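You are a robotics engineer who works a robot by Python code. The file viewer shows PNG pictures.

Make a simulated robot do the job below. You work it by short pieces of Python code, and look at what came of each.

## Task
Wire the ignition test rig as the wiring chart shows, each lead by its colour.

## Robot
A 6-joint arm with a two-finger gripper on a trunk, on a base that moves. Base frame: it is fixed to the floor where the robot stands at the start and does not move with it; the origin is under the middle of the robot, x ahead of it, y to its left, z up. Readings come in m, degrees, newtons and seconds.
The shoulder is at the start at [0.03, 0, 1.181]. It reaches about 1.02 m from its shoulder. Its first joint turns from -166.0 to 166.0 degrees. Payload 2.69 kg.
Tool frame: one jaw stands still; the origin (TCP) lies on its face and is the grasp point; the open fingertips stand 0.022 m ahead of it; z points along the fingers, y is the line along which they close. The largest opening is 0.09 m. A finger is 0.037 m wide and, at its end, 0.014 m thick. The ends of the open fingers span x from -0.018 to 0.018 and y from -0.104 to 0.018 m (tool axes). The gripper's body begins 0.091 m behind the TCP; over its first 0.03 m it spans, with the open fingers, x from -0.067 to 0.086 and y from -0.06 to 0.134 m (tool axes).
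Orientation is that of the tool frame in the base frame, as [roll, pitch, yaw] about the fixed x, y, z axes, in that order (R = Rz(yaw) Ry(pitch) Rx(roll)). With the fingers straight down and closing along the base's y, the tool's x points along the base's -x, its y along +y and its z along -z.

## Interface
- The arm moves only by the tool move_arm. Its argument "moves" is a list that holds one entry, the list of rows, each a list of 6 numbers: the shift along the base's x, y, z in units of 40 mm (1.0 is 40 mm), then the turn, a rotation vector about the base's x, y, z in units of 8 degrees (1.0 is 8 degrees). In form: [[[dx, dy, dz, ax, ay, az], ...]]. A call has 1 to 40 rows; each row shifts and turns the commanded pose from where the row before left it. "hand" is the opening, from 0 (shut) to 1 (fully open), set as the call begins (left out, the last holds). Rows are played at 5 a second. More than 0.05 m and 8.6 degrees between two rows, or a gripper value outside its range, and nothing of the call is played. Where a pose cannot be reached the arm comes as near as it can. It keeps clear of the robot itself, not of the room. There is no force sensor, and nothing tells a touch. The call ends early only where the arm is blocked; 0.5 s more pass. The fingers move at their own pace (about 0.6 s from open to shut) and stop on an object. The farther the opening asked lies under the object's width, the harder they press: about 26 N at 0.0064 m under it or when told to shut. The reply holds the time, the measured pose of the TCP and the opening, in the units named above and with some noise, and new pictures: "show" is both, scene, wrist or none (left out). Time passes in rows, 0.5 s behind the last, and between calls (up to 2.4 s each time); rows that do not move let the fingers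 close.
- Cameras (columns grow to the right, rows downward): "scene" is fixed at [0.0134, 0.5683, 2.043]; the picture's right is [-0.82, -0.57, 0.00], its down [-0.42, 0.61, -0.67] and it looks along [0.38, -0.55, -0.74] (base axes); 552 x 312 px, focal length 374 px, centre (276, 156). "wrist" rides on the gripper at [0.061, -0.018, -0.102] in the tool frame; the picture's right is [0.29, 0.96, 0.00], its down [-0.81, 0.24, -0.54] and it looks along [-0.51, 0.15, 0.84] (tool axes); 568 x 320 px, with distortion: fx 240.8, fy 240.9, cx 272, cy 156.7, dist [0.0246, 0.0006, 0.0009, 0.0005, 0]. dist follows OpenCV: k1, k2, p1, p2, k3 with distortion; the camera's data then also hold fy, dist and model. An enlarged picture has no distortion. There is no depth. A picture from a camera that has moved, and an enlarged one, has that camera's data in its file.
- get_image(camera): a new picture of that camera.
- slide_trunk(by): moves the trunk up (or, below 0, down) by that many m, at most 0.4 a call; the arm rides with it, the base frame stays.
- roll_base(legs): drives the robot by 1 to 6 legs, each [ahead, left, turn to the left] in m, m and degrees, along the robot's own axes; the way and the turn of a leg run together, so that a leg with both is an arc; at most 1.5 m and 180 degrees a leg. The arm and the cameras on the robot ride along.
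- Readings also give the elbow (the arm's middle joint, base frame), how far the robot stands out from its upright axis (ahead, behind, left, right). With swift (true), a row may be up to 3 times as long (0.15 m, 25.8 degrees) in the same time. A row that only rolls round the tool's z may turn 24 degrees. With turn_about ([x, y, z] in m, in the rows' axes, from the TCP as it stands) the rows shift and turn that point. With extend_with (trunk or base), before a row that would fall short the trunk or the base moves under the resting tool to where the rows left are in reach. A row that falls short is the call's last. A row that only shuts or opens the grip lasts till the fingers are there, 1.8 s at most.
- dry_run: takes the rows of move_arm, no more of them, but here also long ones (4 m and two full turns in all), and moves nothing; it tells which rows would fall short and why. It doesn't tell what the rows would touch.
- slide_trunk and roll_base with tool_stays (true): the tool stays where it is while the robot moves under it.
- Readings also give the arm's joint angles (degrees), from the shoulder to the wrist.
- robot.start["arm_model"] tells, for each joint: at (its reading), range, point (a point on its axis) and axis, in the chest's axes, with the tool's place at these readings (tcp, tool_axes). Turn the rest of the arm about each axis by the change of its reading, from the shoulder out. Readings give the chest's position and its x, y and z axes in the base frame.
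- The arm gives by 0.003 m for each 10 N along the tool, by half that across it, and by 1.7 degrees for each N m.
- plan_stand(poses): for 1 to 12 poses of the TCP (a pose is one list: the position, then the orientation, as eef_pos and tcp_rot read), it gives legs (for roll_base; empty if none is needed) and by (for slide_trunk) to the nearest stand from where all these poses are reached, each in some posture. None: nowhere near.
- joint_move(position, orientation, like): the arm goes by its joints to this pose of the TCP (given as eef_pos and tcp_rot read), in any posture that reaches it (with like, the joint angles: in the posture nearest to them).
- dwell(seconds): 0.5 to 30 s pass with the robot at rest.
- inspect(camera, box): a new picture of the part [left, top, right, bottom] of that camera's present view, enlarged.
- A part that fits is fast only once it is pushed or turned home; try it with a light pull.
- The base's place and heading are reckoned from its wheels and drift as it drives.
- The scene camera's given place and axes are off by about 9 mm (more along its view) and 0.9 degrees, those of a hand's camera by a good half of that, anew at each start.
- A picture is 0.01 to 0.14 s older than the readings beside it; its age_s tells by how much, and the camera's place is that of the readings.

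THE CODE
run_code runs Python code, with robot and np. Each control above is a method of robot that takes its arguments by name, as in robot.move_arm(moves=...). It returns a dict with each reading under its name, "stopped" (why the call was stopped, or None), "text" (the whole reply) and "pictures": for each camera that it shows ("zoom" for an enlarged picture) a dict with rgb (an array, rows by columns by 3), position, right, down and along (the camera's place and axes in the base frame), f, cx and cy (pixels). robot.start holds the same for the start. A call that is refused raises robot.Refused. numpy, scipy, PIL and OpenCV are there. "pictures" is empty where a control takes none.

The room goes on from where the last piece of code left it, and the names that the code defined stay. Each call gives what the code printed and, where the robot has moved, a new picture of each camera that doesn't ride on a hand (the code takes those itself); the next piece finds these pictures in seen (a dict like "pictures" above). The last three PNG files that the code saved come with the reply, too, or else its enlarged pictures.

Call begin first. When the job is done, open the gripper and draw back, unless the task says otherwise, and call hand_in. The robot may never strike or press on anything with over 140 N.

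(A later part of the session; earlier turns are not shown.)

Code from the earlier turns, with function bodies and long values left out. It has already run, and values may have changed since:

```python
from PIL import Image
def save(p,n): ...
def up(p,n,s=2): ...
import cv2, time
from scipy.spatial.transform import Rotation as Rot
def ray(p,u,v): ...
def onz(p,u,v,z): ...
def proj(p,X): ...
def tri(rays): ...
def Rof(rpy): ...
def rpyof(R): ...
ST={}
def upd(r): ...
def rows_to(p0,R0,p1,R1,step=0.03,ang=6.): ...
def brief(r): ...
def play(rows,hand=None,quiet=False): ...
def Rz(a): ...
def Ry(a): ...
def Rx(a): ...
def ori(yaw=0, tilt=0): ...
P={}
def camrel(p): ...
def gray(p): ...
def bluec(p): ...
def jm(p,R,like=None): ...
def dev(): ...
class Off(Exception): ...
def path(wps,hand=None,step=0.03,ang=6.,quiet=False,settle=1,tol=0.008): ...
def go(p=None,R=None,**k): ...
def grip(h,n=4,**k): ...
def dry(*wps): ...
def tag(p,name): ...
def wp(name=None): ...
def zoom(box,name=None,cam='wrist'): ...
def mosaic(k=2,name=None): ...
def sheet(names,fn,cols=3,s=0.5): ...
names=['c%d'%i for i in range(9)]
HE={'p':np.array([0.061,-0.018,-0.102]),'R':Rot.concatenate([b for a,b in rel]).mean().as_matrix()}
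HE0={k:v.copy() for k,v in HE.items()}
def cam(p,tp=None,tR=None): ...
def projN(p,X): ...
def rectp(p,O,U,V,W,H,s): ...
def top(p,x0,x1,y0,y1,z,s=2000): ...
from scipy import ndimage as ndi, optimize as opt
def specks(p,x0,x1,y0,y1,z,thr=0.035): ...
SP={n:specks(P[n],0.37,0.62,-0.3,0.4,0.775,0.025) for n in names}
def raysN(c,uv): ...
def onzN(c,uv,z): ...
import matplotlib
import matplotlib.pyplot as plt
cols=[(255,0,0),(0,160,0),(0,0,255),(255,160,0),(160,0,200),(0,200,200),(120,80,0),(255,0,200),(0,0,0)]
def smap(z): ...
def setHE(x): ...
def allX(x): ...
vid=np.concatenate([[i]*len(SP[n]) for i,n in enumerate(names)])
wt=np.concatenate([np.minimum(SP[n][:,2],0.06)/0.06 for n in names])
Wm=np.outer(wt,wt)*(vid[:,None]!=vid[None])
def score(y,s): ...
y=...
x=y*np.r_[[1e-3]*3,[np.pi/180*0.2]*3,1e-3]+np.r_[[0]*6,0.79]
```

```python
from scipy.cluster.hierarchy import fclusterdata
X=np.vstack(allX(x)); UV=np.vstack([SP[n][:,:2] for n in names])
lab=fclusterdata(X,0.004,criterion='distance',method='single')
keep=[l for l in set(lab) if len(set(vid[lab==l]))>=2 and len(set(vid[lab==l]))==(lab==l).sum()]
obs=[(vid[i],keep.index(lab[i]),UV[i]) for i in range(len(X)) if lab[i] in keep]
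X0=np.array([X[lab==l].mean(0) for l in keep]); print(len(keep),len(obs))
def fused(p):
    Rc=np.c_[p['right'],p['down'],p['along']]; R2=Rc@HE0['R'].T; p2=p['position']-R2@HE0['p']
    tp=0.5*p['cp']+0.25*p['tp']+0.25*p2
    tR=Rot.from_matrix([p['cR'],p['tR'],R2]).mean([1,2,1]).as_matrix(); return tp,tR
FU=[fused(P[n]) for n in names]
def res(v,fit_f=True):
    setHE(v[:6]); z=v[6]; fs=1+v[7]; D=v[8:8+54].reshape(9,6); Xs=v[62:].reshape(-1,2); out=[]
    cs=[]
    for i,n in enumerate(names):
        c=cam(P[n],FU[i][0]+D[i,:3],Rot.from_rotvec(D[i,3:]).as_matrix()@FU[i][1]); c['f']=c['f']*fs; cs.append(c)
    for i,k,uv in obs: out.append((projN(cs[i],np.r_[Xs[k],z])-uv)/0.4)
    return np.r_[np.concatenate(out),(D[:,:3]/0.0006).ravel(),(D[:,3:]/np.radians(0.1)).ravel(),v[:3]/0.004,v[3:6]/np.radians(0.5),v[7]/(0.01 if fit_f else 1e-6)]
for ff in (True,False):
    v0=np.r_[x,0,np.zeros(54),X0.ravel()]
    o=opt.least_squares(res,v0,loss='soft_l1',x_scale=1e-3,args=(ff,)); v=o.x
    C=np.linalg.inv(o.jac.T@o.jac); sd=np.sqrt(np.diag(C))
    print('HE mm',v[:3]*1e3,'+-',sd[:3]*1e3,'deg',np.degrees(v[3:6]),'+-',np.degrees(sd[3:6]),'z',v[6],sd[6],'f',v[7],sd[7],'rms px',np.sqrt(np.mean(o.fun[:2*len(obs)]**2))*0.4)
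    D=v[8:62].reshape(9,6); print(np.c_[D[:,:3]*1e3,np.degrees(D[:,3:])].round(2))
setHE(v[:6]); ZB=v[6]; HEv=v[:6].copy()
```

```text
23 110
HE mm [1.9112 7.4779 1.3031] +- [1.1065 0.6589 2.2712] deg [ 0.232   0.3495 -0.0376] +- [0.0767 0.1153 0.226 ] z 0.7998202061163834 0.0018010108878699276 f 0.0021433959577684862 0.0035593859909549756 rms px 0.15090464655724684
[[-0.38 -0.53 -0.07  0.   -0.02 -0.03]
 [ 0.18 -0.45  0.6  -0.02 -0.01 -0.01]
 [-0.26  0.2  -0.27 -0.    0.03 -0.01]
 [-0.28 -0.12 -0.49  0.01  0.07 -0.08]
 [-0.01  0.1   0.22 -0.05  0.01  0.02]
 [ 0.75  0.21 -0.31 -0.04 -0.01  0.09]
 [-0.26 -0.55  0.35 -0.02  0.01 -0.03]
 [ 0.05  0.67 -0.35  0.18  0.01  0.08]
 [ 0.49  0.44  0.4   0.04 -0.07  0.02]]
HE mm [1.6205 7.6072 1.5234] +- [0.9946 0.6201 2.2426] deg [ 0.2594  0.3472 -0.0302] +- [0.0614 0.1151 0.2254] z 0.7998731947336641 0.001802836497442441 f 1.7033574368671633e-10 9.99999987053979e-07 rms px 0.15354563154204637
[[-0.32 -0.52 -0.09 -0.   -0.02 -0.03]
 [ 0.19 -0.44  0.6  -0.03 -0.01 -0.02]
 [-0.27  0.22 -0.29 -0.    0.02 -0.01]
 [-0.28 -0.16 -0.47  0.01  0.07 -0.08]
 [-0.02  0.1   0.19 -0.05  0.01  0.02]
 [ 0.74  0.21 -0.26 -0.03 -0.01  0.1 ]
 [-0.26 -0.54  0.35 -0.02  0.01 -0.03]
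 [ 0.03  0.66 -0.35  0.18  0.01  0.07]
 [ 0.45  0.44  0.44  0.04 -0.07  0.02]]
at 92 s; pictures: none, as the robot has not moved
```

```python
ZB=0.800
def cam(p,tp=None,tR=None):
    if tp is None: tp,tR=fused(p)
    q=dict(p); Rc=tR@HE['R']; q.update(position=tp+tR@HE['p'],right=Rc[:,0],down=Rc[:,1],along=Rc[:,2],fp=tp,fR=tR); return q
def camT(p): return cam(p,np.zeros(3),np.eye(3))
def line(im,c,pts,col,s=1,closed=False):
    uv=(projN(c,np.array(pts,float))+0.5)*s-0.5
    cv2.polylines(im,[np.round(uv*16).astype(np.int32)],closed,col,1,cv2.LINE_AA,4)
def big(p,s=2): return cv2.resize(p['rgb'],None,fx=s,fy=s,interpolation=cv2.INTER_CUBIC)
grip(0.16)
z=zoom([160,80,340,270],'f1'); im=big(z,3); c=camT(z)
line(im,c,[[0.018,0,-0.02],[0.018,0,0.022],[-0.018,0,0.022],[-0.018,0,-0.02]],(255,255,0),3,True)
line(im,c,[[0.018,0,0],[-0.018,0,0]],(255,0,0),3)
Image.fromarray(im).save('a.png')
sheet([top(cam(P[n]),0.385,0.49,-0.09,0.0,0.807,6000) for n in ('c1','c2','c6','c8')]+[top(cam(P[n]),0.41,0.515,0.08,0.17,0.807,6000) for n in ('c5','c6','c7','c8')],'b.png',4,0.8)
```

```text
t 93.3 cmd [0.42 0.03 0.9 ] dev mm [-0.4  0.7  0. ] deg [ 0. -0. -0.] w 0.015 q [-2.3, 36.9, 0.0, 125.7, 8.2, 26.7, 14.6]
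at 93 s; pictures: scene, a.png, b.png
```

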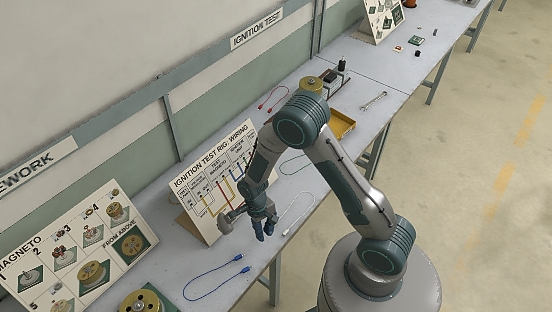

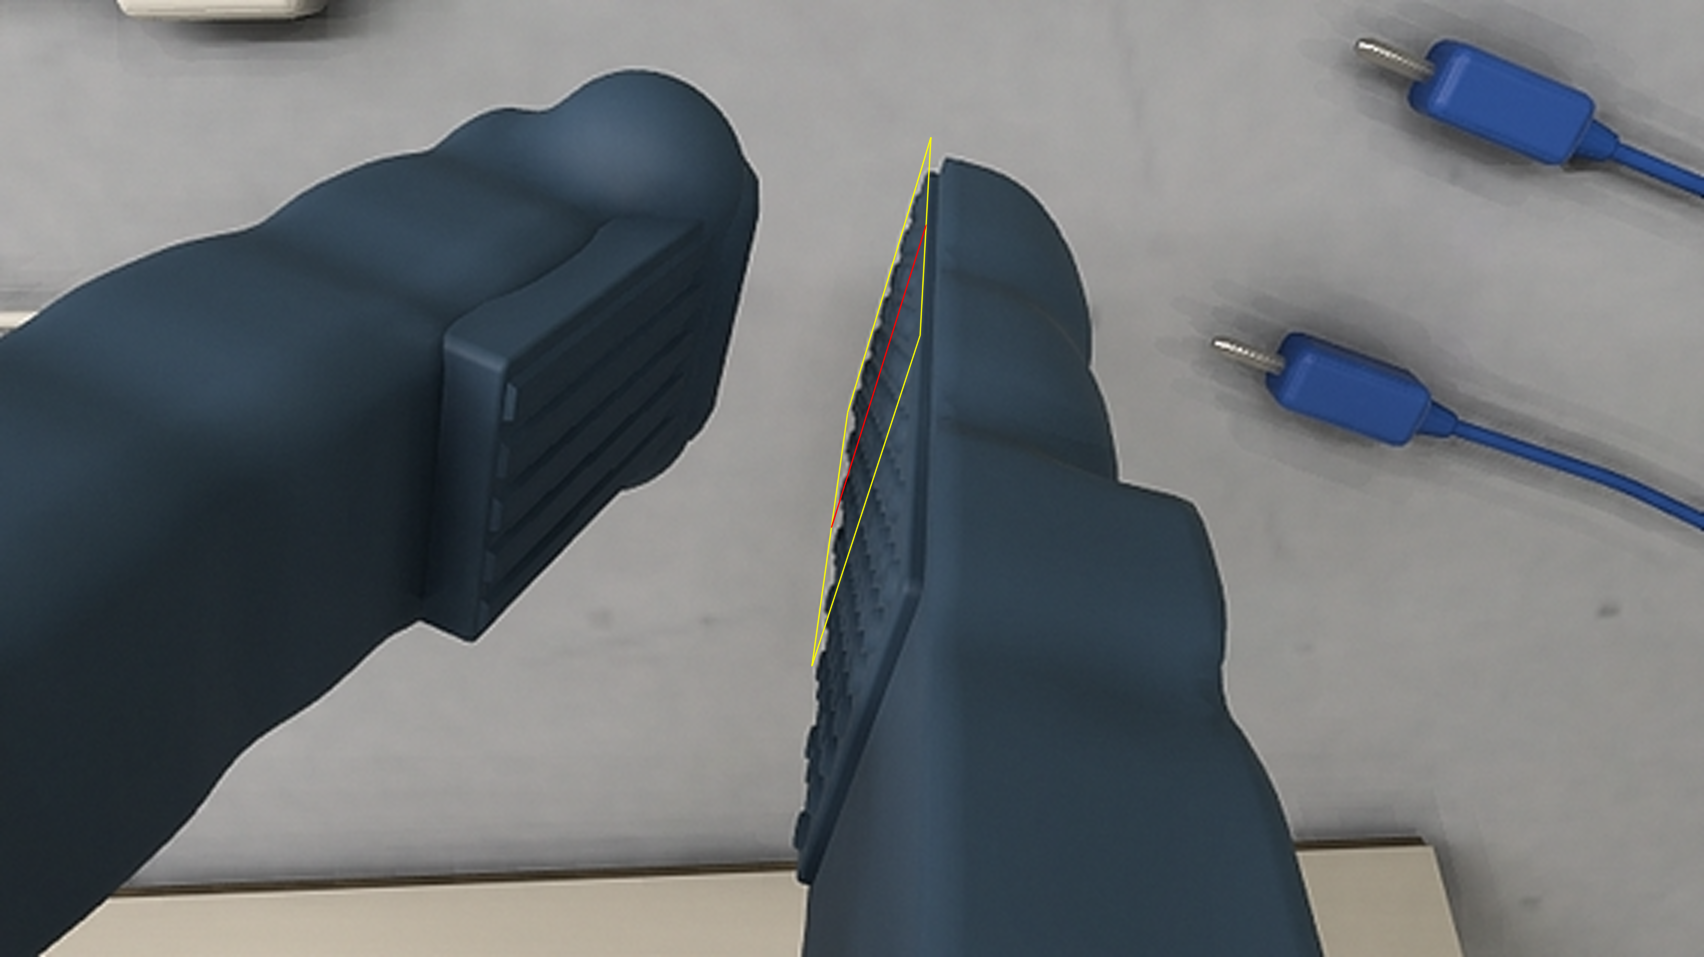

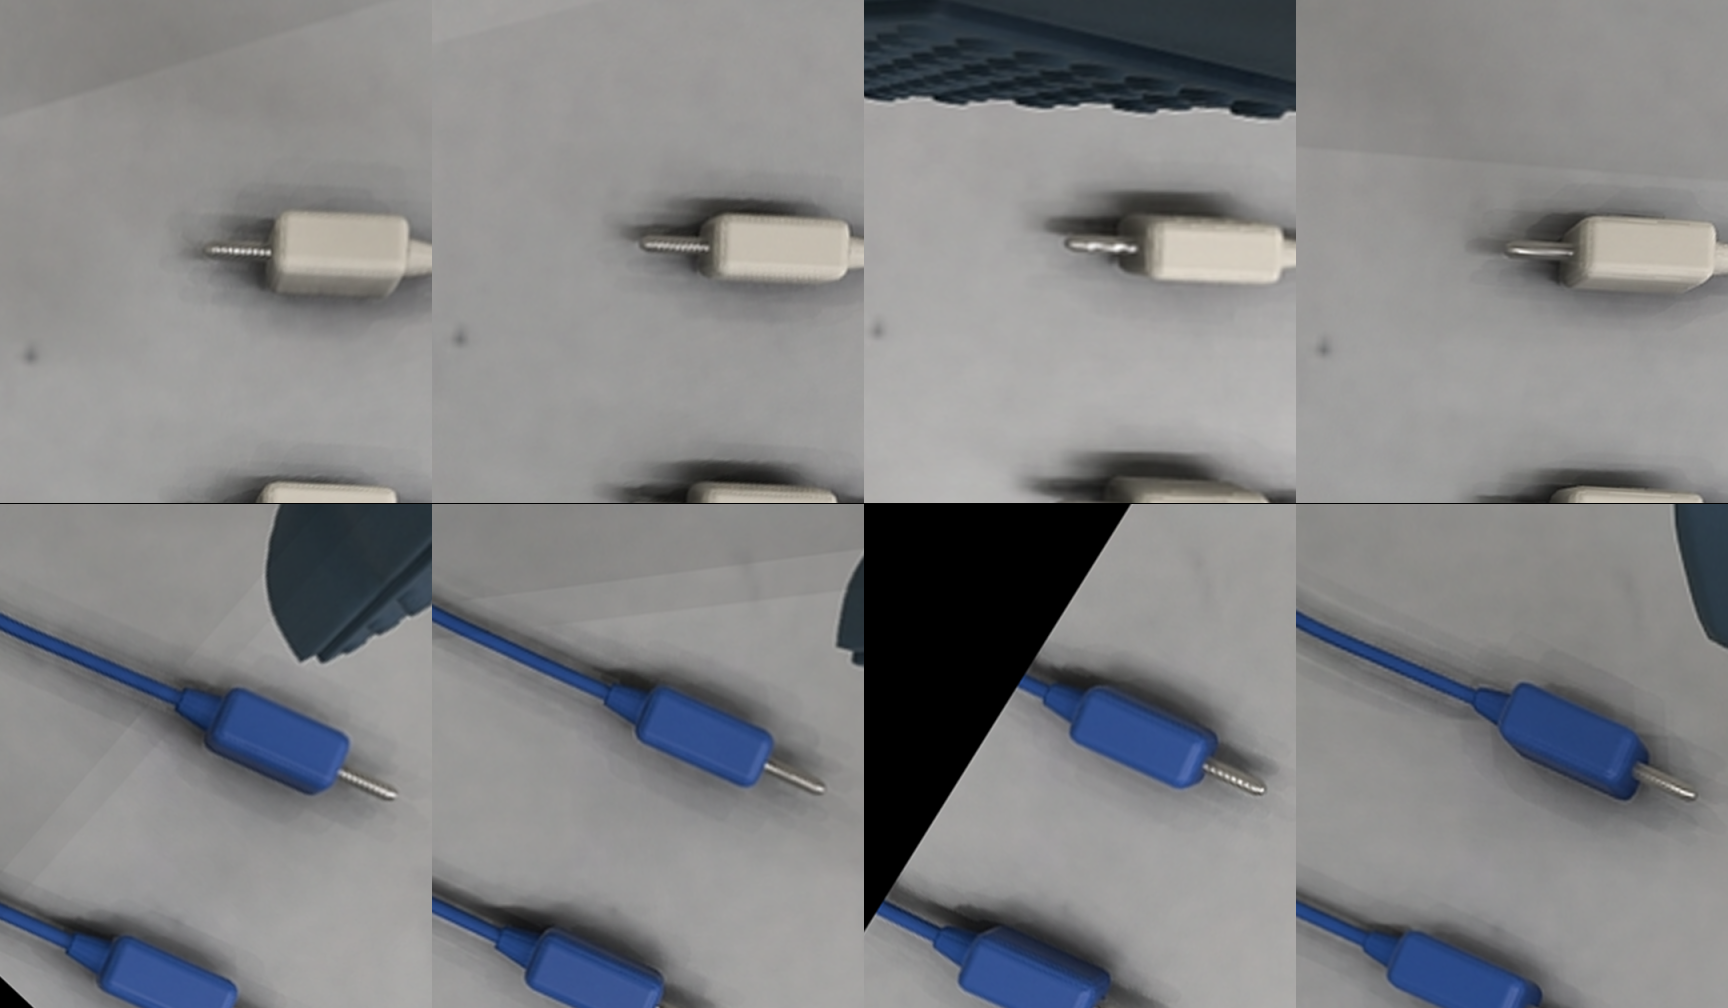

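```python
go([0.40,0.0,1.15],ori(0,0),hand=1)
def basepose():
    x,y,h=ST['r']['robot x, y, heading']; return np.array([x,y,0.]),Rz(h)
def resync(like=None):
    jm(ST['p'].round(3),ST['R'],like=ST['r']['joint angles'])
r=upd(robot.roll_base(legs=[[0,-0.75,0]])); print(r['text'])
print({k:v for k,v in r['pictures']['scene'].items() if k!='rgb'})
```

```text
t 95.9 cmd [0.4  0.   1.15] dev mm [0.3 1.8 2.4] deg [-0.  -0.2 -0. ] w 0.0901 q [-0.5, 0.8, 0.0, 126.6, -0.1, 52.3, 0.6]
t: 100.0
eef_pos: [0.3979, -0.7294, 1.15]
tcp_rot: [-179.8, 0.2, 179.9]
grip_width: 0.0901
joint angles: [-0.5, 0.8, 0.0, 126.6, -0.1, 52.3, 0.6]
elbow: [0.0721, -0.7321, 1.5838]
trunk travel left (down, up): [-0.25, 0.29]
robot x, y, heading: [-0.0021, -0.7307, -0.2]
stands out: [0.48, 0.27, 0.27, 0.27]
chest position: [0.0009, -0.7321, 1.1802]
chest axes: [[1.0, -0.0022, -0.0018], [0.0022, 1.0, -0.0004], [0.0018, 0.0004, 1.0]]
{'position': array([0.0134, 0.5683, 2.043 ]), 'right': array([-0.8236, -0.5671,  0.    ]), 'down': array([-0.4213,  0.6118, -0.6695]), 'along': array([ 0.3797, -0.5514, -0.7428]), 'f': 373.5, 'cx': 276.0, 'cy': 156.0, 'age_s': 0.078}
at 100 s; pictures: scene
```

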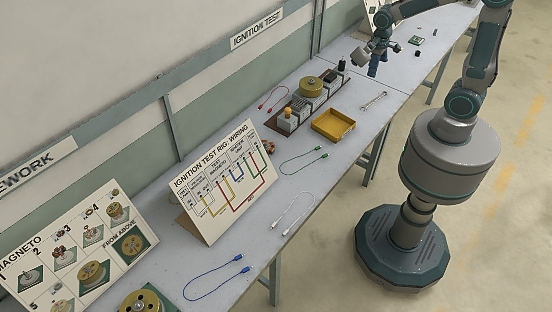

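```python
jm([0.42,-0.73,1.10],ori(0,0),like=ST['r']['joint angles'])
vs=[([0.50,-0.52,0.97],0,20),([0.50,-0.68,0.95],0,25),([0.50,-0.84,0.95],0,25),([0.50,-0.98,0.95],0,25)]
for i,(p,y,t) in enumerate(vs):
    dry((p,ori(y,t)))
```

```text
t 101.6 p [0.4214, -0.7283, 1.0985] rpy [-179.8, 0.2, 179.9] w 0.0901 q [-0.5, 8.1, 0.0, 127.2, -0.1, 44.4, 0.7] stop None
every row is in reach
would fall short: row 2 (row 2: the arm can't take that pose from this posture; short by 0.037 m and 5.0 degrees; another posture of the arm reaches the last pose; with extend_with the robot looks for a place from which the rows are in reach)
every row is in reach
every row is in reach
at 102 s; pictures: scene
```

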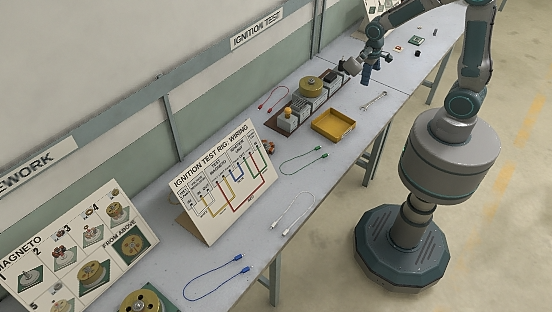

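```python
r=upd(robot.slide_trunk(by=-0.15,tool_stays=True)); brief(r)
jm([0.44,-0.73,1.10],ori(0,0),like=ST['r']['joint angles'])
for i,(p,y,t) in enumerate(vs):
    if 'every' not in dry((p,ori(y,t)))['text']: break
    go(p,ori(y,t),settle=4); mosaic(3,'r%d'%i)
sheet(['r%d'%i for i in range(4)],'a.png',2,0.5)
```

```text
t 104.4 p [0.4196, -0.7295, 1.1008] rpy [-179.8, 0.1, 180.0] w 0.0901 q [-0.5, -2.0, 0.0, 113.2, -0.1, 68.5, 0.6] stop None
t 105.2 p [0.4407, -0.73, 1.0986] rpy [-179.8, 0.1, 179.9] w 0.0901 q [-0.4, 0.7, 0.0, 110.4, -0.1, 68.6, 0.5] stop None
every row is in reach
t 108.8 cmd [ 0.5  -0.52  0.97] dev mm [-1.4 -0.2  1. ] deg [-0.1  0.3  0.3] w 0.0901 q [-28.7, 13.8, 0.0, 118.1, -18.0, 31.7, 42.3]
every row is in reach
t 111.4 cmd [ 0.5  -0.68  0.95] dev mm [-1.6  0.3 -0.2] deg [ 0.2  0.2 -0.2] w 0.0901 q [-8.0, 8.6, 0.0, 131.1, -11.8, 15.8, 18.8]
every row is in reach
t 113.4 cmd [ 0.5  -0.84  0.95] dev mm [-0.2 -1.4  0.2] deg [-0.  -0.1 -0.1] w 0.0901 q [16.3, 10.0, 0.0, 129.2, 23.0, 17.8, -36.9]
every row is in reach
t 115.9 cmd [ 0.5  -0.98  0.95] dev mm [2.4 0.6 1.2] deg [-0.  -0.1 -0.1] w 0.0901 q [33.5, 16.9, 0.0, 118.9, 32.0, 26.3, -60.2]
at 116 s; pictures: scene, a.png
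```

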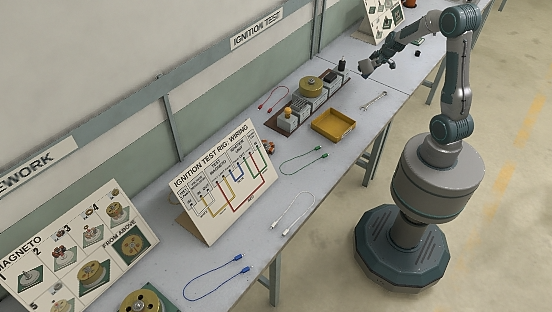

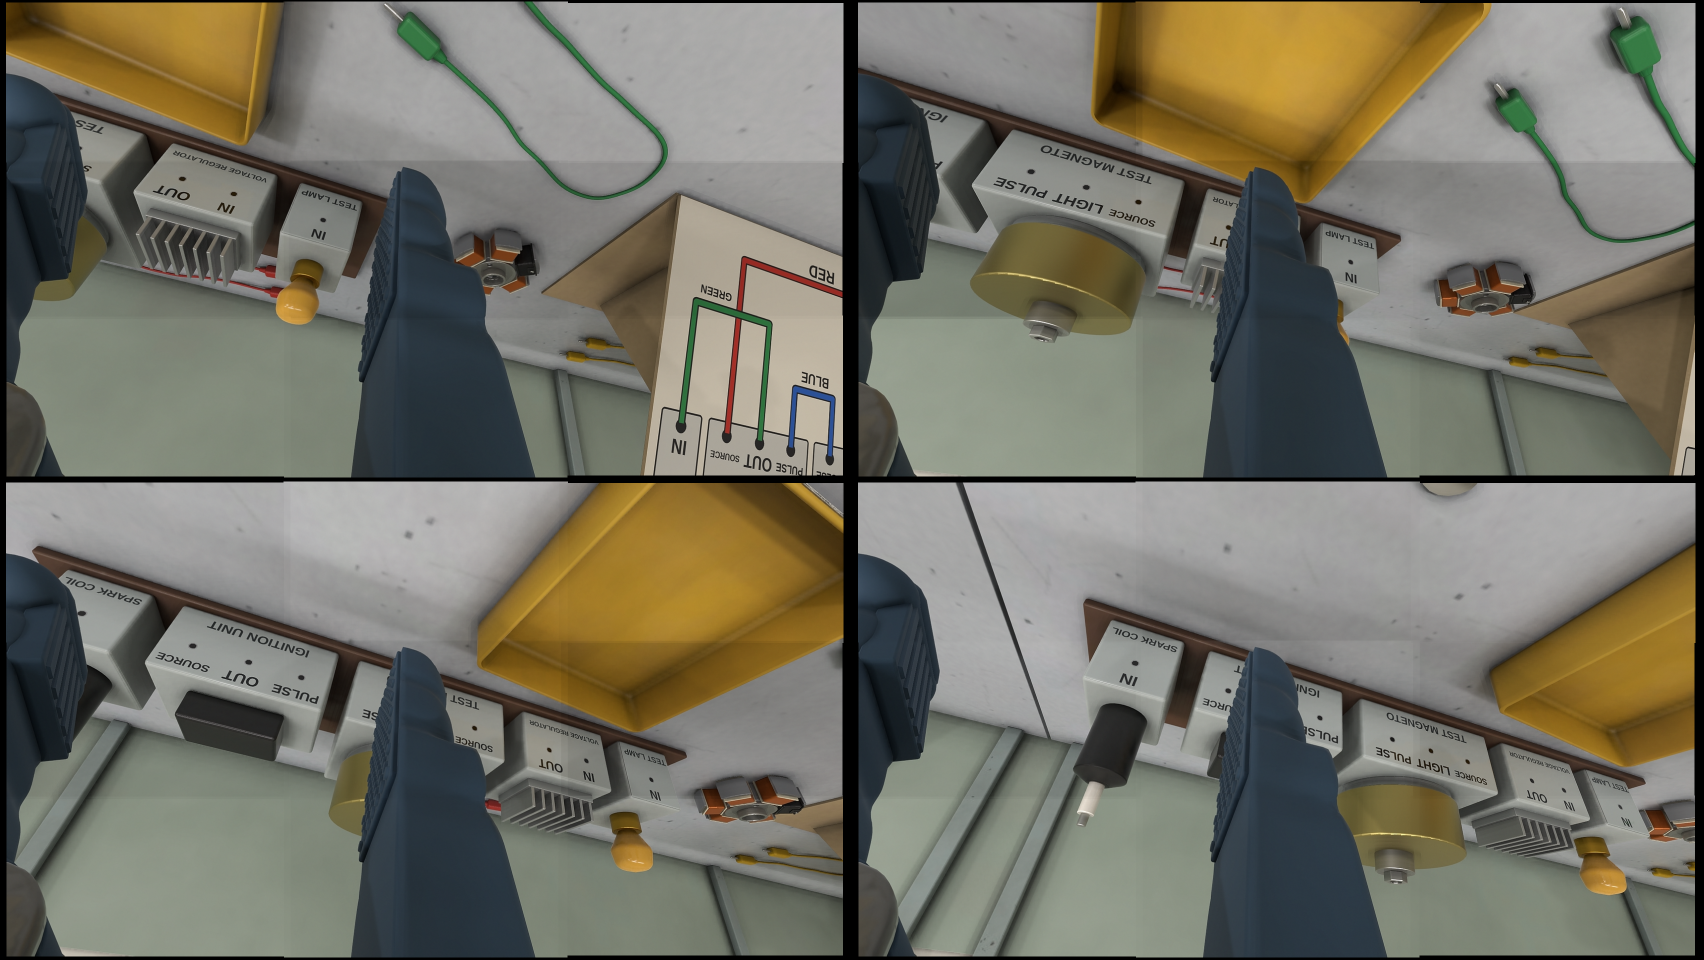

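```python
def dark(p,uv,rad=12):
    g=p['rgb'].astype(np.float32).mean(2); u,v=uv
    for it in range(3):
        u0,v0=int(round(u)),int(round(v)); a=g[v0-rad:v0+rad+1,u0-rad:u0+rad+1]
        bg=np.percentile(a,70); mn=a.min(); m=a<(bg+mn)/2
        l,n=ndi.label(m); cs=ndi.center_of_mass(m,l,range(1,n+1)); k=int(np.argmin([np.hypot(c[0]-rad,c[1]-rad) for c in cs]))+1
        mm=ndi.binary_dilation(ndi.binary_fill_holes(l==k),iterations=2)
        w=np.clip((bg-a)/(bg-mn)*2-0.5,0,1)*mm; w=np.maximum(w,ndi.binary_erosion(ndi.binary_fill_holes(l==k))); yy,xx=np.mgrid[-rad:rad+1,-rad:rad+1]
        u,v=u0+(w*xx).sum()/w.sum(),v0+(w*yy).sum()/w.sum()
    return np.array([u,v]),w.sum()
O={'r0':{1:(323,220),2:(234,194),3:(182,179)},'r1':{1:(1351,262),4:(1138,202),5:(1086,187),6:(1031,171.5)},
'r2':{10:(82,613),9:(192,646),8:(248,662),7:(301,678),3:(549,750),2:(586,761),1:(651,780)},
'r3':{10:(1135,663),9:(1228,691),6:(1392,739),5:(1431,751),4:(1467,761),3:(1532,781),2:(1563,790),1:(1619,806)}}
loc=lambda uv:(2*(uv[0]%852)+.5,2*(uv[1]%480)+.5)
OB={n:{k:dark(P[n],loc(uv))[0] for k,uv in d.items()} for n,d in O.items()}
SK={}
for k in range(1,11):
    rs=[ray(cam(P[n]),*OB[n][k]) for n in OB if k in OB[n]]
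    if len(rs)>1: X,e=tri(rs); SK[k]=X; print(k,X,np.round(np.array(e)*1e3,1))
def T(*a): 
    X,e=tri([ray(cam(P[n]),*loc(uv)) for n,uv in a]); return X.round(4),np.round(np.array(e)*1e3,1)
print('bulb centre',T(('r0',(297,303)),('r2',(632,853)),('r3',(1603,877))))
print('nut',T(('r1',(1043,339)),('r3',(1397,880))))
print('tray rim corner near s3',T(('r0',(245,143)),('r1',(1308,202)),('r2',(637,730)),('r3',(1621,766))))
print('tray rim corner right',T(('r1',(1094,118)),('r2',(478,667)),('r3',(1499,711))))
print('board fl top',T(('r1',(1401,238)),('r2',(686,753)),('r3',(1644,780))))
print('board fr',T(('r2',(33,552)),('r3',(1084,602))))
print('yellow1',T(('r0',(597,343)),('r1',(1546,353)),('r2',(778,853))),T(('r0',(577,356)),('r1',(1520,362)),('r2',(746,860))))
print('green',T(('r0',(420,37)),('r1',(1515,110))))
```

```text
1 [ 0.6574 -0.5547  0.8447] [0.8 0.4 0.1 1. ]
2 [ 0.6536 -0.6291  0.8444] [0.8 0.3 1. ]
3 [ 0.6515 -0.6689  0.8443] [0.7 0.3 1. ]
4 [ 0.6468 -0.7442  0.8445] [0.8 0.8]
5 [ 0.6447 -0.7841  0.8445] [0.8 0.8]
6 [ 0.6427 -0.824   0.8444] [0.8 0.8]
9 [ 0.6354 -0.974   0.8435] [0.7 0.7]
10 [ 0.6274 -1.0463  0.8474] [1.4 1.4]
bulb centre (array([ 0.6963, -0.557 ,  0.9071]), array([0.7, 0.3, 0.6]))
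nut (array([ 0.7097, -0.7861,  0.9456]), array([1.3, 1.3]))
tray rim corner near s3 (array([ 0.6036, -0.6187,  0.8367]), array([0.8, 1. , 0.8, 1.3]))
tray rim corner right (array([ 0.5782, -0.7725,  0.8396]), array([1. , 1.6, 0.7]))
board fl top (array([ 0.656 , -0.5002,  0.8029]), array([1. , 0.3, 0.8]))
board fr (array([ 0.6258, -1.0988,  0.8042]), array([1.8, 1.8]))
yellow1 (array([ 0.8311, -0.1377,  0.8062]), array([0.3, 0.8, 0.8])) (array([ 0.8849, -0.1322,  0.8069]), array([0.1, 0.8, 0.7]))
green (array([ 0.5054, -0.5178,  0.8032]), array([0.6, 0.6]))
at 116 s; pictures: none, as the robot has not moved
```

```python
vs2=[([0.56,-0.90,1.03],0,0),([0.60,-0.70,1.00],0,0),([0.56,-0.55,0.97],0,0),([0.52,-0.62,0.90],-3,5)]
for i,(p,y,t) in enumerate(vs2):
    if 'every' not in dry((p,ori(y,t)))['text']: break
    go(p,ori(y,t),settle=4); mosaic(3,'r%d'%(i+4))
sheet(['r%d'%i for i in range(4,8)],'a.png',2,0.5)
```

```text
every row is in reach
t 117.8 cmd [ 0.56 -0.9   1.03] dev mm [-0.3 -0.2  2.8] deg [-0.1  0.2  0. ] w 0.0901 q [17.4, 23.2, 0.0, 91.0, -0.1, 65.8, -17.4]
every row is in reach
t 120.7 cmd [ 0.6 -0.7  1. ] dev mm [1.1 0.9 0.2] deg [-0.1  0.1  0. ] w 0.0901 q [-3.6, 26.9, 0.0, 90.1, -0.1, 63.0, 3.6]
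every row is in reach
t 122.8 cmd [ 0.56 -0.55  0.97] dev mm [-2.   2.1 -1. ] deg [-0.2  0.1  0. ] w 0.0901 q [-19.3, 27.2, 0.0, 95.0, -0.2, 57.9, 19.4]
every row is in reach
t 124.5 cmd [ 0.52 -0.62  0.9 ] dev mm [-1.8 -1.2 -0.8] deg [-0.1  0.   0.1] w 0.0901 q [-13.6, 23.5, 0.0, 114.2, -2.4, 37.5, 18.2]
at 125 s; pictures: scene, a.png
```

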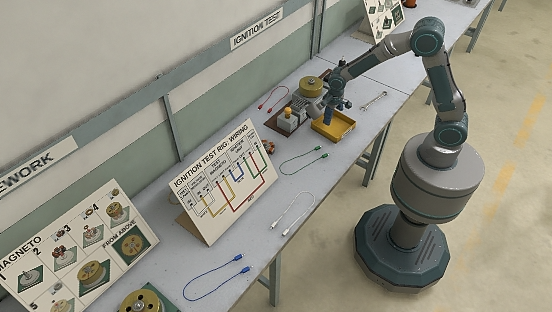

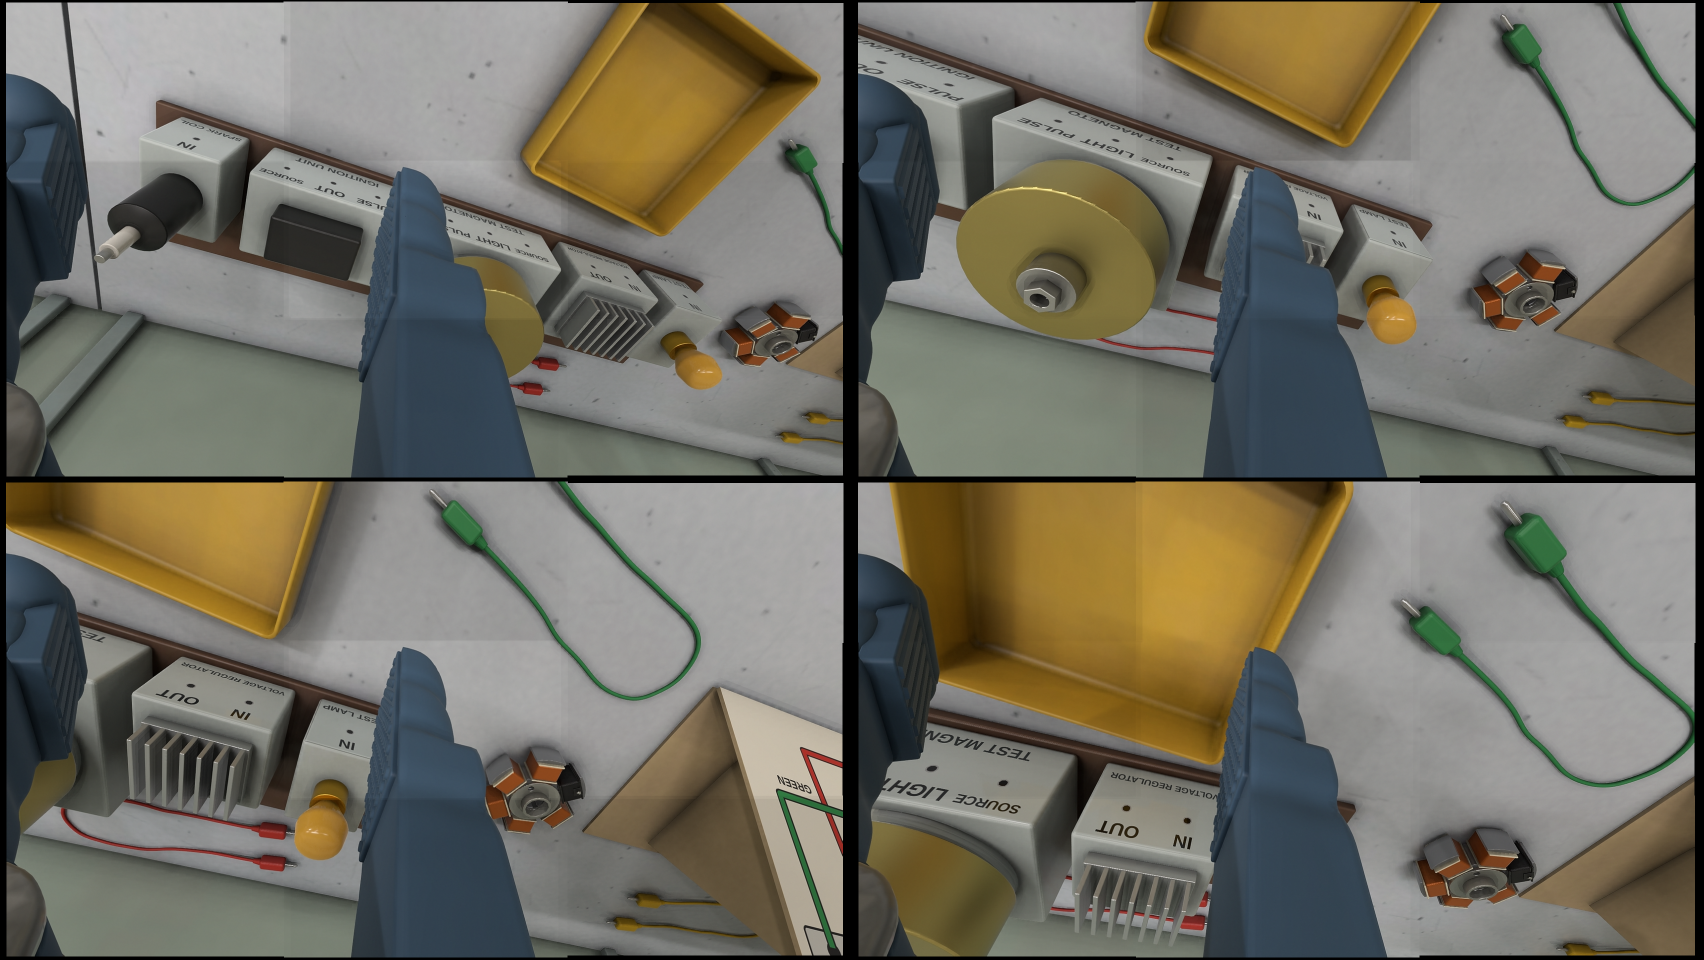

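```python
O.update({'r4':{10:(196,139),9:(287,168),8:(333,183),7:(378,197.5),5:(489,233.5),4:(527,245.5),3:(593,267),2:(628,278),1:(688,297)},
'r5':{7:(927,83),6:(1058,122),5:(1116,140.5),4:(1170,158),2:(1315,205),1:(1394,232)},
'r6':{3:(191,686),2:(249,702.5),1:(350,732)},'r7':{5:(932,768.5),4:(1003,783),3:(1126,808),2:(1187,821)}})
OB={n:{k:dark(P[n],loc(uv),8 if n in('r4','r5') else 14)[0] for k,uv in d.items()} for n,d in O.items()}
rn=list(O)
SPr={n:specks(P[n],0.42,0.95,-1.15,-0.25,ZB,0.04) for n in rn}
Xs=np.vstack([onzN(cam(P[n]),SPr[n],ZB) for n in rn]); vi=np.concatenate([[i]*len(SPr[n]) for i,n in enumerate(rn)]); UVs=np.vstack([SPr[n][:,:2] for n in rn])
lab=fclusterdata(Xs[:,:2],0.005,criterion='distance',method='single')
keep=[l for l in set(lab) if len(set(vi[lab==l]))>=2 and len(set(vi[lab==l]))==(lab==l).sum()]
ob2=[(vi[i],keep.index(lab[i]),UVs[i]) for i in range(len(Xs)) if lab[i] in keep]; print(len(keep),len(ob2))
XS0=np.array([Xs[lab==l,:2].mean(0) for l in keep])
SK0=np.array([tri([ray(cam(P[n]),*OB[n][k]) for n in OB if k in OB[n]])[0] for k in range(1,11)])
FUr=[fused(P[n]) for n in rn]
def res2(v):
    D=v[:48].reshape(8,6); K=v[48:78].reshape(10,3); z=v[78]; Xq=v[79:].reshape(-1,2); out=[]
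    cs=[cam(P[n],FUr[i][0]+D[i,:3],Rot.from_rotvec(D[i,3:]).as_matrix()@FUr[i][1]) for i,n in enumerate(rn)]
    for i,n in enumerate(rn):
        for k,uv in OB[n].items(): out.append((projN(cs[i],K[k-1])-uv)/0.3)
    for i,k,uv in ob2: out.append((projN(cs[i],np.r_[Xq[k],z])-uv)/0.6)
    return np.r_[np.concatenate(out),(D[:,:3]/0.0007).ravel(),(D[:,3:]/np.radians(0.12)).ravel()]
o=opt.least_squares(res2,np.r_[np.zeros(48),SK0.ravel(),ZB,XS0.ravel()],loss='soft_l1',x_scale=1e-3); v=o.x
K=v[48:78].reshape(10,3); print(K,v[78],np.sqrt(np.mean(o.fun[:-48]**2))); D=v[:48].reshape(8,6); print(np.c_[D[:,:3]*1e3,np.degrees(D[:,3:])].round(2))
CR={n:cam(P[n],FUr[i][0]+D[i,:3],Rot.from_rotvec(D[i,3:]).as_matrix()@FUr[i][1]) for i,n in enumerate(rn)}
u=K[9]-K[0];u/=np.linalg.norm(u);print('heading',np.degrees(np.arctan2(u[1],u[0]))+90,u); print((K-K[0])@u,(K-K[0])@np.cross([0,0,1],u))
def T(*a): 
    X,e=tri([ray(CR[n],*loc(uv)) for n,uv in a]); return X.round(4),np.round(np.array(e)*1e3,1)
print('coil tip',T(('r3',(1082,823)),('r4',(99,258))))
print('nut',T(('r1',(1043,339)),('r3',(1397,880)),('r5',(1039,299))))
print('bulb',T(('r0',(297,303)),('r2',(632,853)),('r3',(1603,877)),('r4',(699,370)),('r5',(1391,320)),('r6',(321,833))))
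print('red',T(('r4',(546,364)),('r6',(273,831))),T(('r4',(531,389)),('r6',(273,863))))
for z in (0.836,):
    sheet([top(CR[n],0.54,0.67,-0.80,-0.58,z,4000) for n in ('r0','r1','r2','r4','r6','r7')],'a.png',2,1)
```

```text
46 150
[[ 0.6582 -0.5552  0.8445]
 [ 0.6541 -0.63    0.8445]
 [ 0.6518 -0.6698  0.8445]
 [ 0.6477 -0.7446  0.8444]
 [ 0.6455 -0.7845  0.8444]
 [ 0.6432 -0.8243  0.8445]
 [ 0.6394 -0.8943  0.8447]
 [ 0.6373 -0.9341  0.8444]
 [ 0.6351 -0.974   0.8445]
 [ 0.6299 -1.0462  0.8464]] 0.7995004022693335 8.612724578639884
[[-0.82 -0.65 -0.01 -0.03  0.    0.04]
 [ 0.06 -0.32 -0.15  0.12  0.02 -0.06]
 [ 0.4  -0.43 -0.43  0.02 -0.01 -0.04]
 [ 1.8   0.32  0.13 -0.01 -0.03 -0.02]
 [ 0.01  0.12  0.82 -0.03  0.03 -0.12]
 [ 0.52  1.26  0.99 -0.02  0.05 -0.08]
 [-0.57  0.69 -0.27 -0.03  0.02 -0.06]
 [-0.75 -0.45 -0.59 -0.03  0.02  0.  ]]
heading -3.295461419243935 [-0.0575 -0.9983  0.0039]
[0.     0.0749 0.1148 0.1897 0.2296 0.2696 0.3396 0.3795 0.4194 0.4918] [ 0.      0.0002  0.0003  0.0005  0.0006  0.0006  0.0008  0.001   0.001
 -0.    ]
coil tip (array([ 0.6715, -1.0491,  0.956 ]), array([0.7, 0.7]))
nut (array([ 0.7096, -0.7873,  0.9459]), array([0.9, 1. , 0.9]))
bulb (array([ 0.6979, -0.5572,  0.9073]), array([0.7, 0.9, 0.5, 0.8, 0.7, 0.9]))
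red (array([ 0.839 , -0.6067,  0.8048]), array([0.1, 0.1])) (array([ 0.8948, -0.6011,  0.8049]), array([0.2, 0.2]))
at 125 s; pictures: a.png
```

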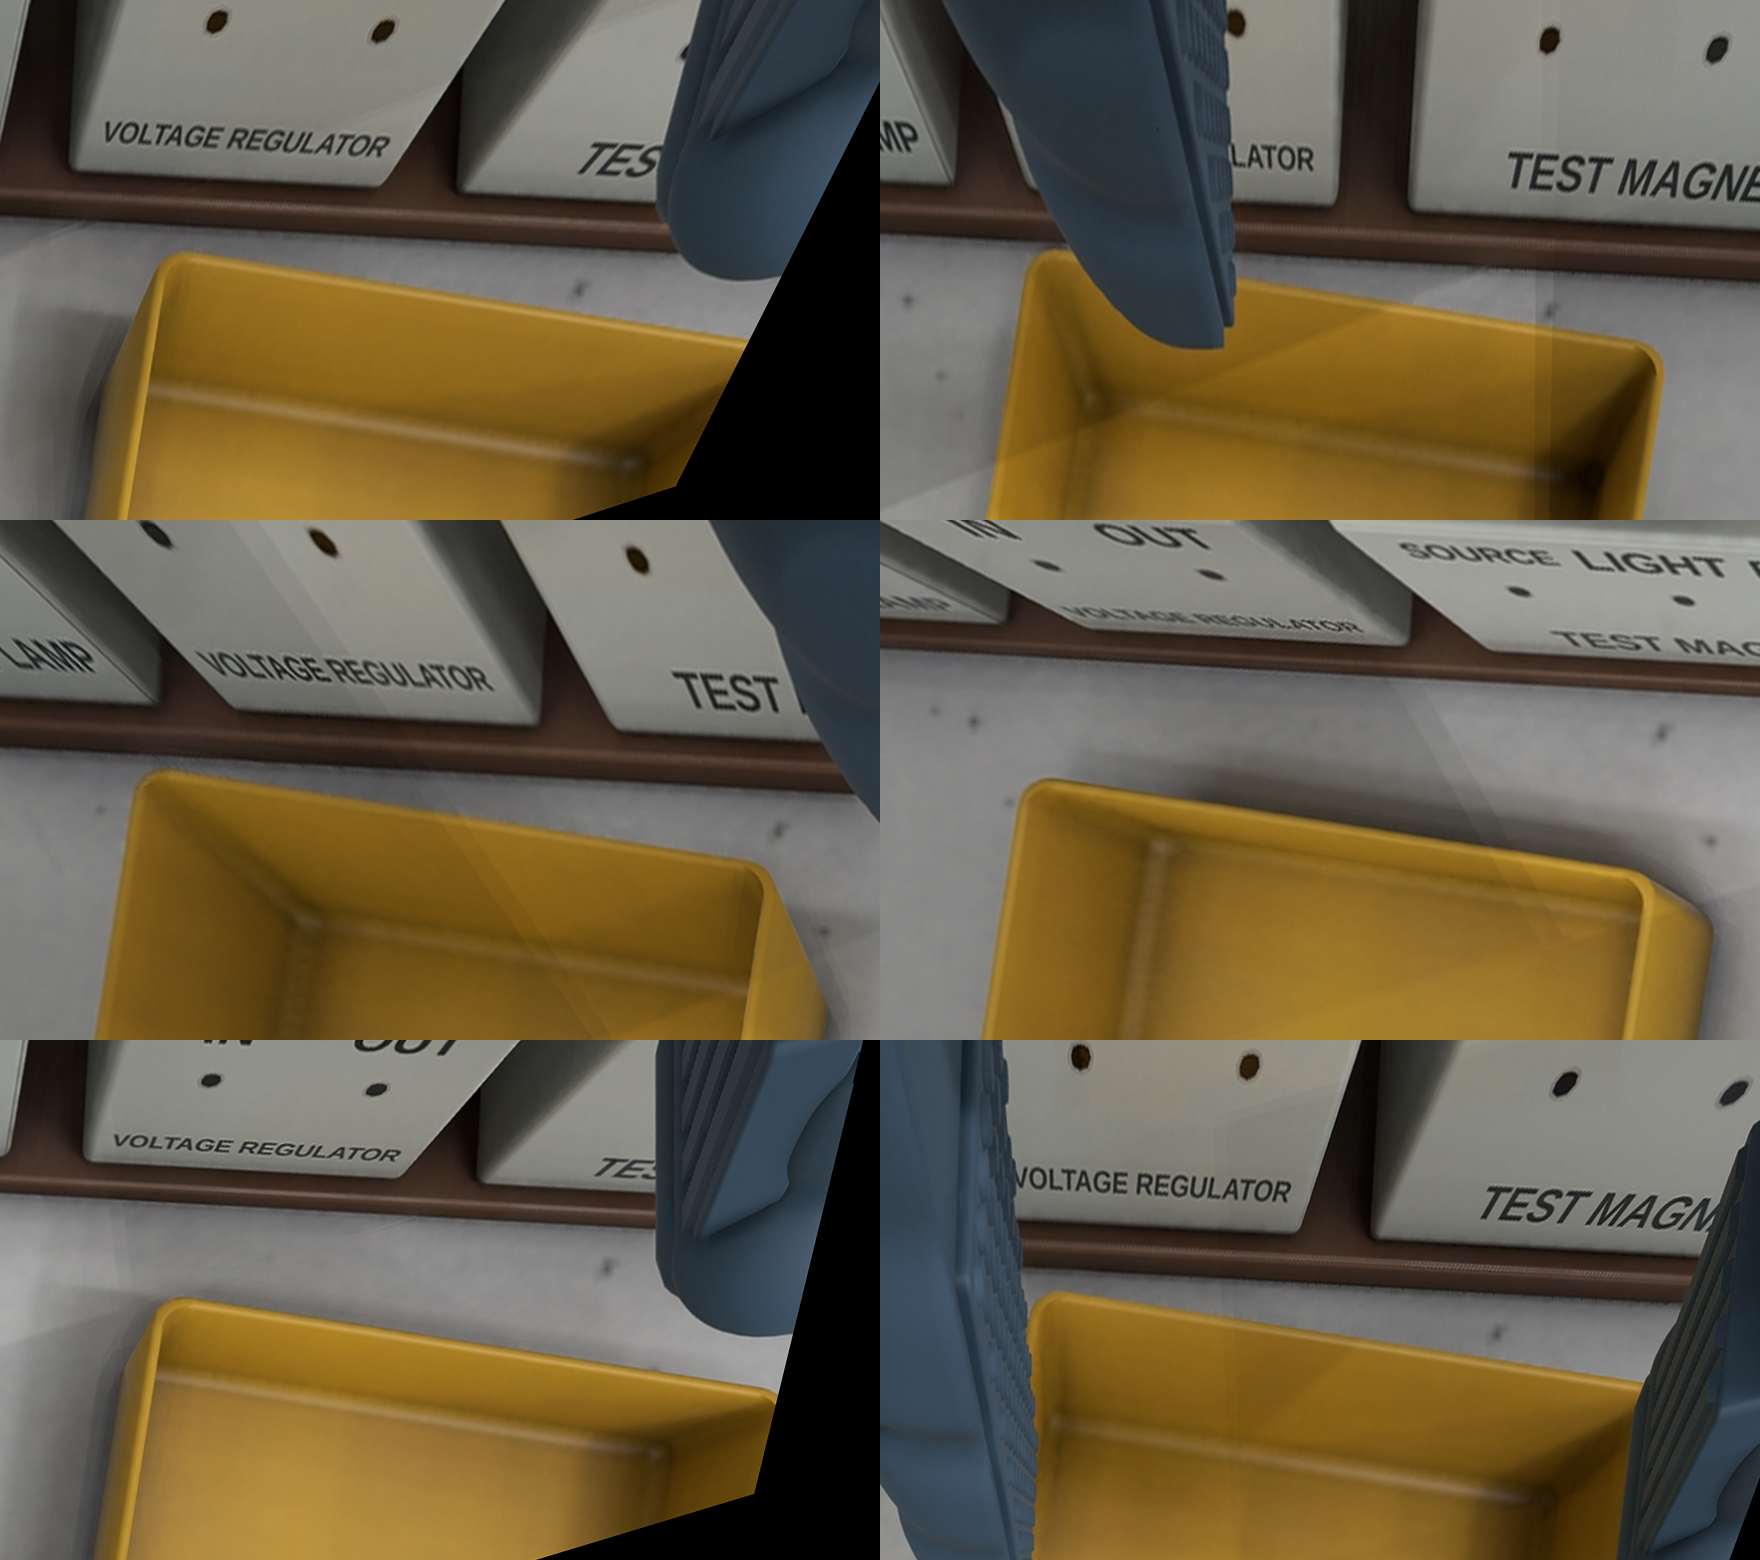

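```python
def Z(n,uv,z=ZB): return onz(CR[n],*loc(uv),z).round(4)
print('wall',Z('r4',(100,310)),Z('r6',(40,838)),Z('r6',(560,950)),Z('r5',(900,307)),Z('r5',(1600,452)))
print('posts',Z('r4',(140,318)),Z('r4',(66,300)),Z('r0',(562,372)),Z('r1',(1495,372)),Z('r2',(714,868)))
print('chart front foot',Z('r6',(718,688)),Z('r0',(680,195)),'back foot',Z('r6',(584,830)),Z('r0',(542,291)),Z('r5',(1557,329)))
print('stator',T(('r5',(1530,303)),('r6',(537,806)),('r7',(1484,890))))
print('tray front-left',Z('r4',(820,78),0.84),Z('r7',(1352,485),0.84))
go([0.55,-0.50,1.15],ori(0,0)); 
if 'every' in dry(([0.74,-0.42,1.12],ori(50,15)))['text']:
    go([0.74,-0.42,1.12],ori(50,15),settle=4); save(mosaic(3,'y0'),'a.png')
```

```text
wall [ 0.9114 -1.1837  0.8   ] [ 0.9318 -0.8555  0.8   ] [ 0.9865 -0.1734  0.8   ] [ 0.927  -1.0123  0.8   ] [ 0.9527 -0.0185  0.8   ]
posts [ 0.9118 -1.1374  0.8   ] [ 0.9053 -1.221   0.8   ] [ 0.9722 -0.0982  0.8   ] [ 0.9725 -0.0975  0.8   ] [ 0.976  -0.0924  0.8   ]
chart front foot [ 0.5567 -0.2665  0.8   ] [ 0.5579 -0.2663  0.8   ] back foot [ 0.7448 -0.2801  0.8   ] [ 0.744 -0.282  0.8  ] [ 0.7437 -0.2787  0.8   ]
stator (array([ 0.7015, -0.3696,  0.8289]), array([1.8, 0.3, 1.9]))
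tray front-left [ 0.4493 -0.5988  0.84  ] [ 0.4509 -0.5962  0.84  ]
t 127.9 cmd [ 0.55 -0.5   1.15] dev mm [ 3.4 -1.1  1.6] deg [-0.2 -0.1 -0.4] w 0.0901 q [-24.1, 22.6, 0.0, 73.4, -0.2, 83.8, 24.2]
would fall short: row 4 (row 4: the arm is stretched; short by 0.007 m and 1.0 degrees; the last pose is in reach with the trunk moved by 0.05 m; with extend_with the robot looks for a place from which the rows are in reach)
at 128 s; pictures: scene
```

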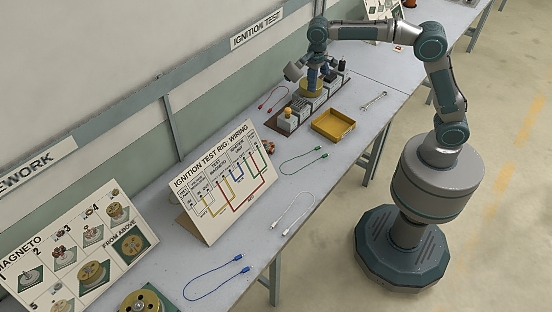

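```python
go([0.42,-0.70,1.05],ori(0,-20),settle=4); m=mosaic(2,'t0')
c=cam(m); t=top(c,0.3,0.7,-1.15,-0.40,0.84,2000)
def grid(t,x1,y1,s,st=0.05):
    t=t.copy(); H,W=t.shape[:2]
    for x in np.arange(np.floor(x1/st)*st,x1-H/s,-st):
        r=int(round((x1-x)*s)); cv2.line(t,(0,r),(W,r),(0,255,255),1); cv2.putText(t,'%.2f'%x,(2,r-2),0,0.45,(255,0,0))
    for y in np.arange(np.floor(y1/st)*st,y1-W/s,-st):
        q=int(round((y1-y)*s)); cv2.line(t,(q,0),(q,H),(0,255,255),1); cv2.putText(t,'%.2f'%y,(q+2,12),0,0.45,(255,0,0))
    return t
Image.fromarray(grid(t,0.7,-0.40,2000)).save('a.png')
```

```text
t 131.2 cmd [ 0.42 -0.7   1.05] dev mm [ 0.5 -2.3 -2.2] deg [-0.1  0.1  0.1] w 0.0901 q [-3.8, 12.3, 0.0, 106.6, 1.2, 81.0, 3.2]
at 131 s; pictures: scene, a.png
```

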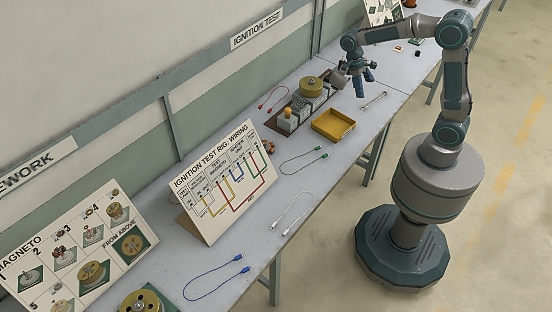

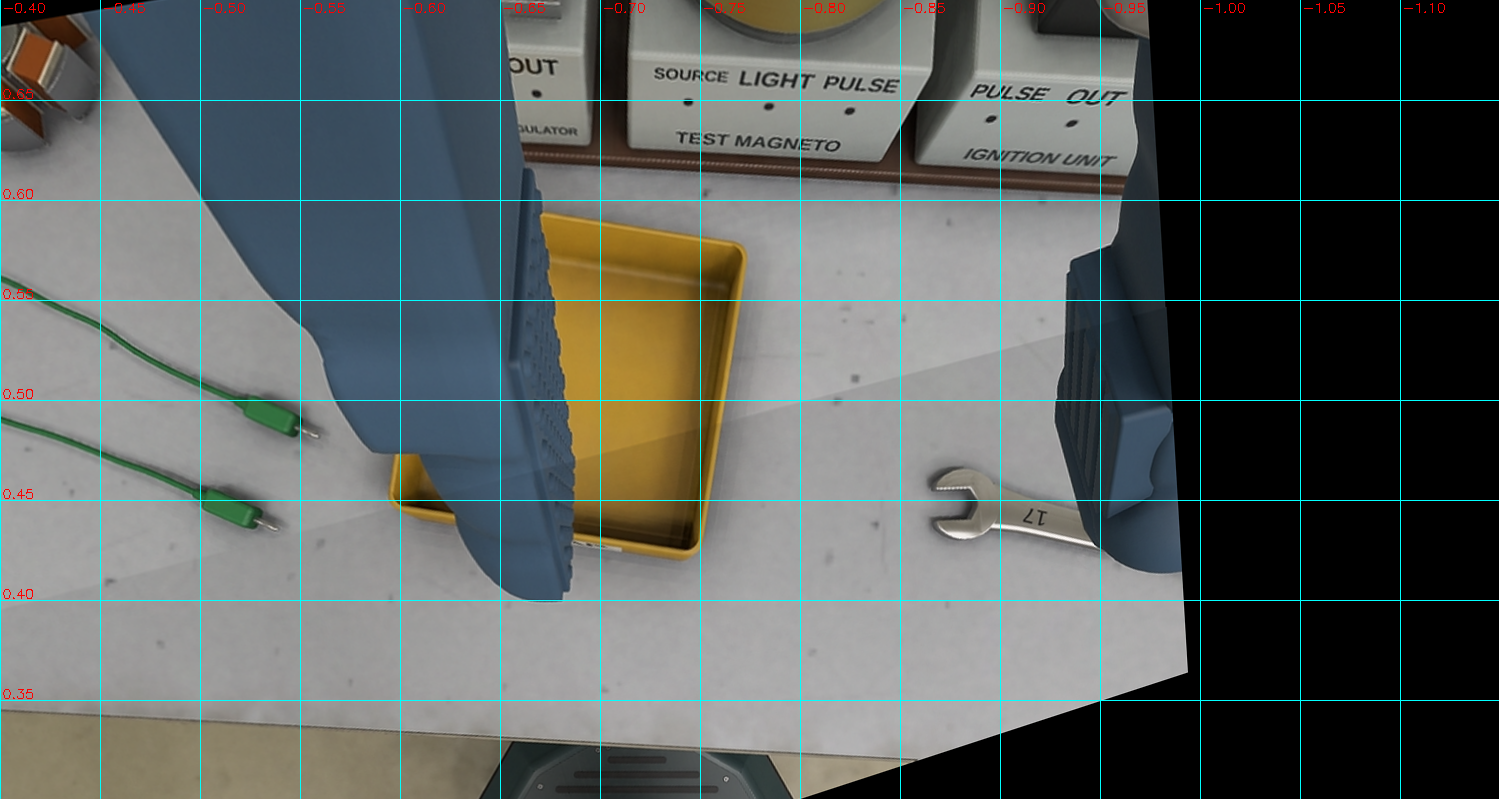

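```python
d=Rz(-9.2)@np.array([1.,0,0]); w0=np.array([0.434,-0.672,0.834])
go(w0+d*0.032+[0,0,0.07],ori(-9.2,0),hand=0.03)
go(w0+d*0.032,step=0.012); wp('p0')
go(w0+d*0.013,step=0.003); wp('p1')
sheet(['p0','p1'],'a.png',2,1.5)
```

```text
t 133.1 cmd [ 0.4656 -0.6771  0.904 ] dev mm [-2.5 -1.8  0.7] deg [0.  0.2 0.1] w 0.0021 q [-7.1, 18.4, 0.0, 121.4, 0.1, 40.1, 16.1]
t 134.9 cmd [ 0.4656 -0.6771  0.834 ] dev mm [ 0.3 -0.7  0. ] deg [0.  0.2 0.1] w 0.0021 q [-7.2, 26.4, 0.0, 123.5, 0.1, 30.0, 16.1]
t 136.7 cmd [ 0.4468 -0.6741  0.834 ] dev mm [ 0.7 -1.7  1.1] deg [0.  0.1 0.1] w 0.0021 q [-7.8, 24.7, 0.0, 126.7, 0.1, 28.4, 16.8]
at 137 s; pictures: scene, a.png
```

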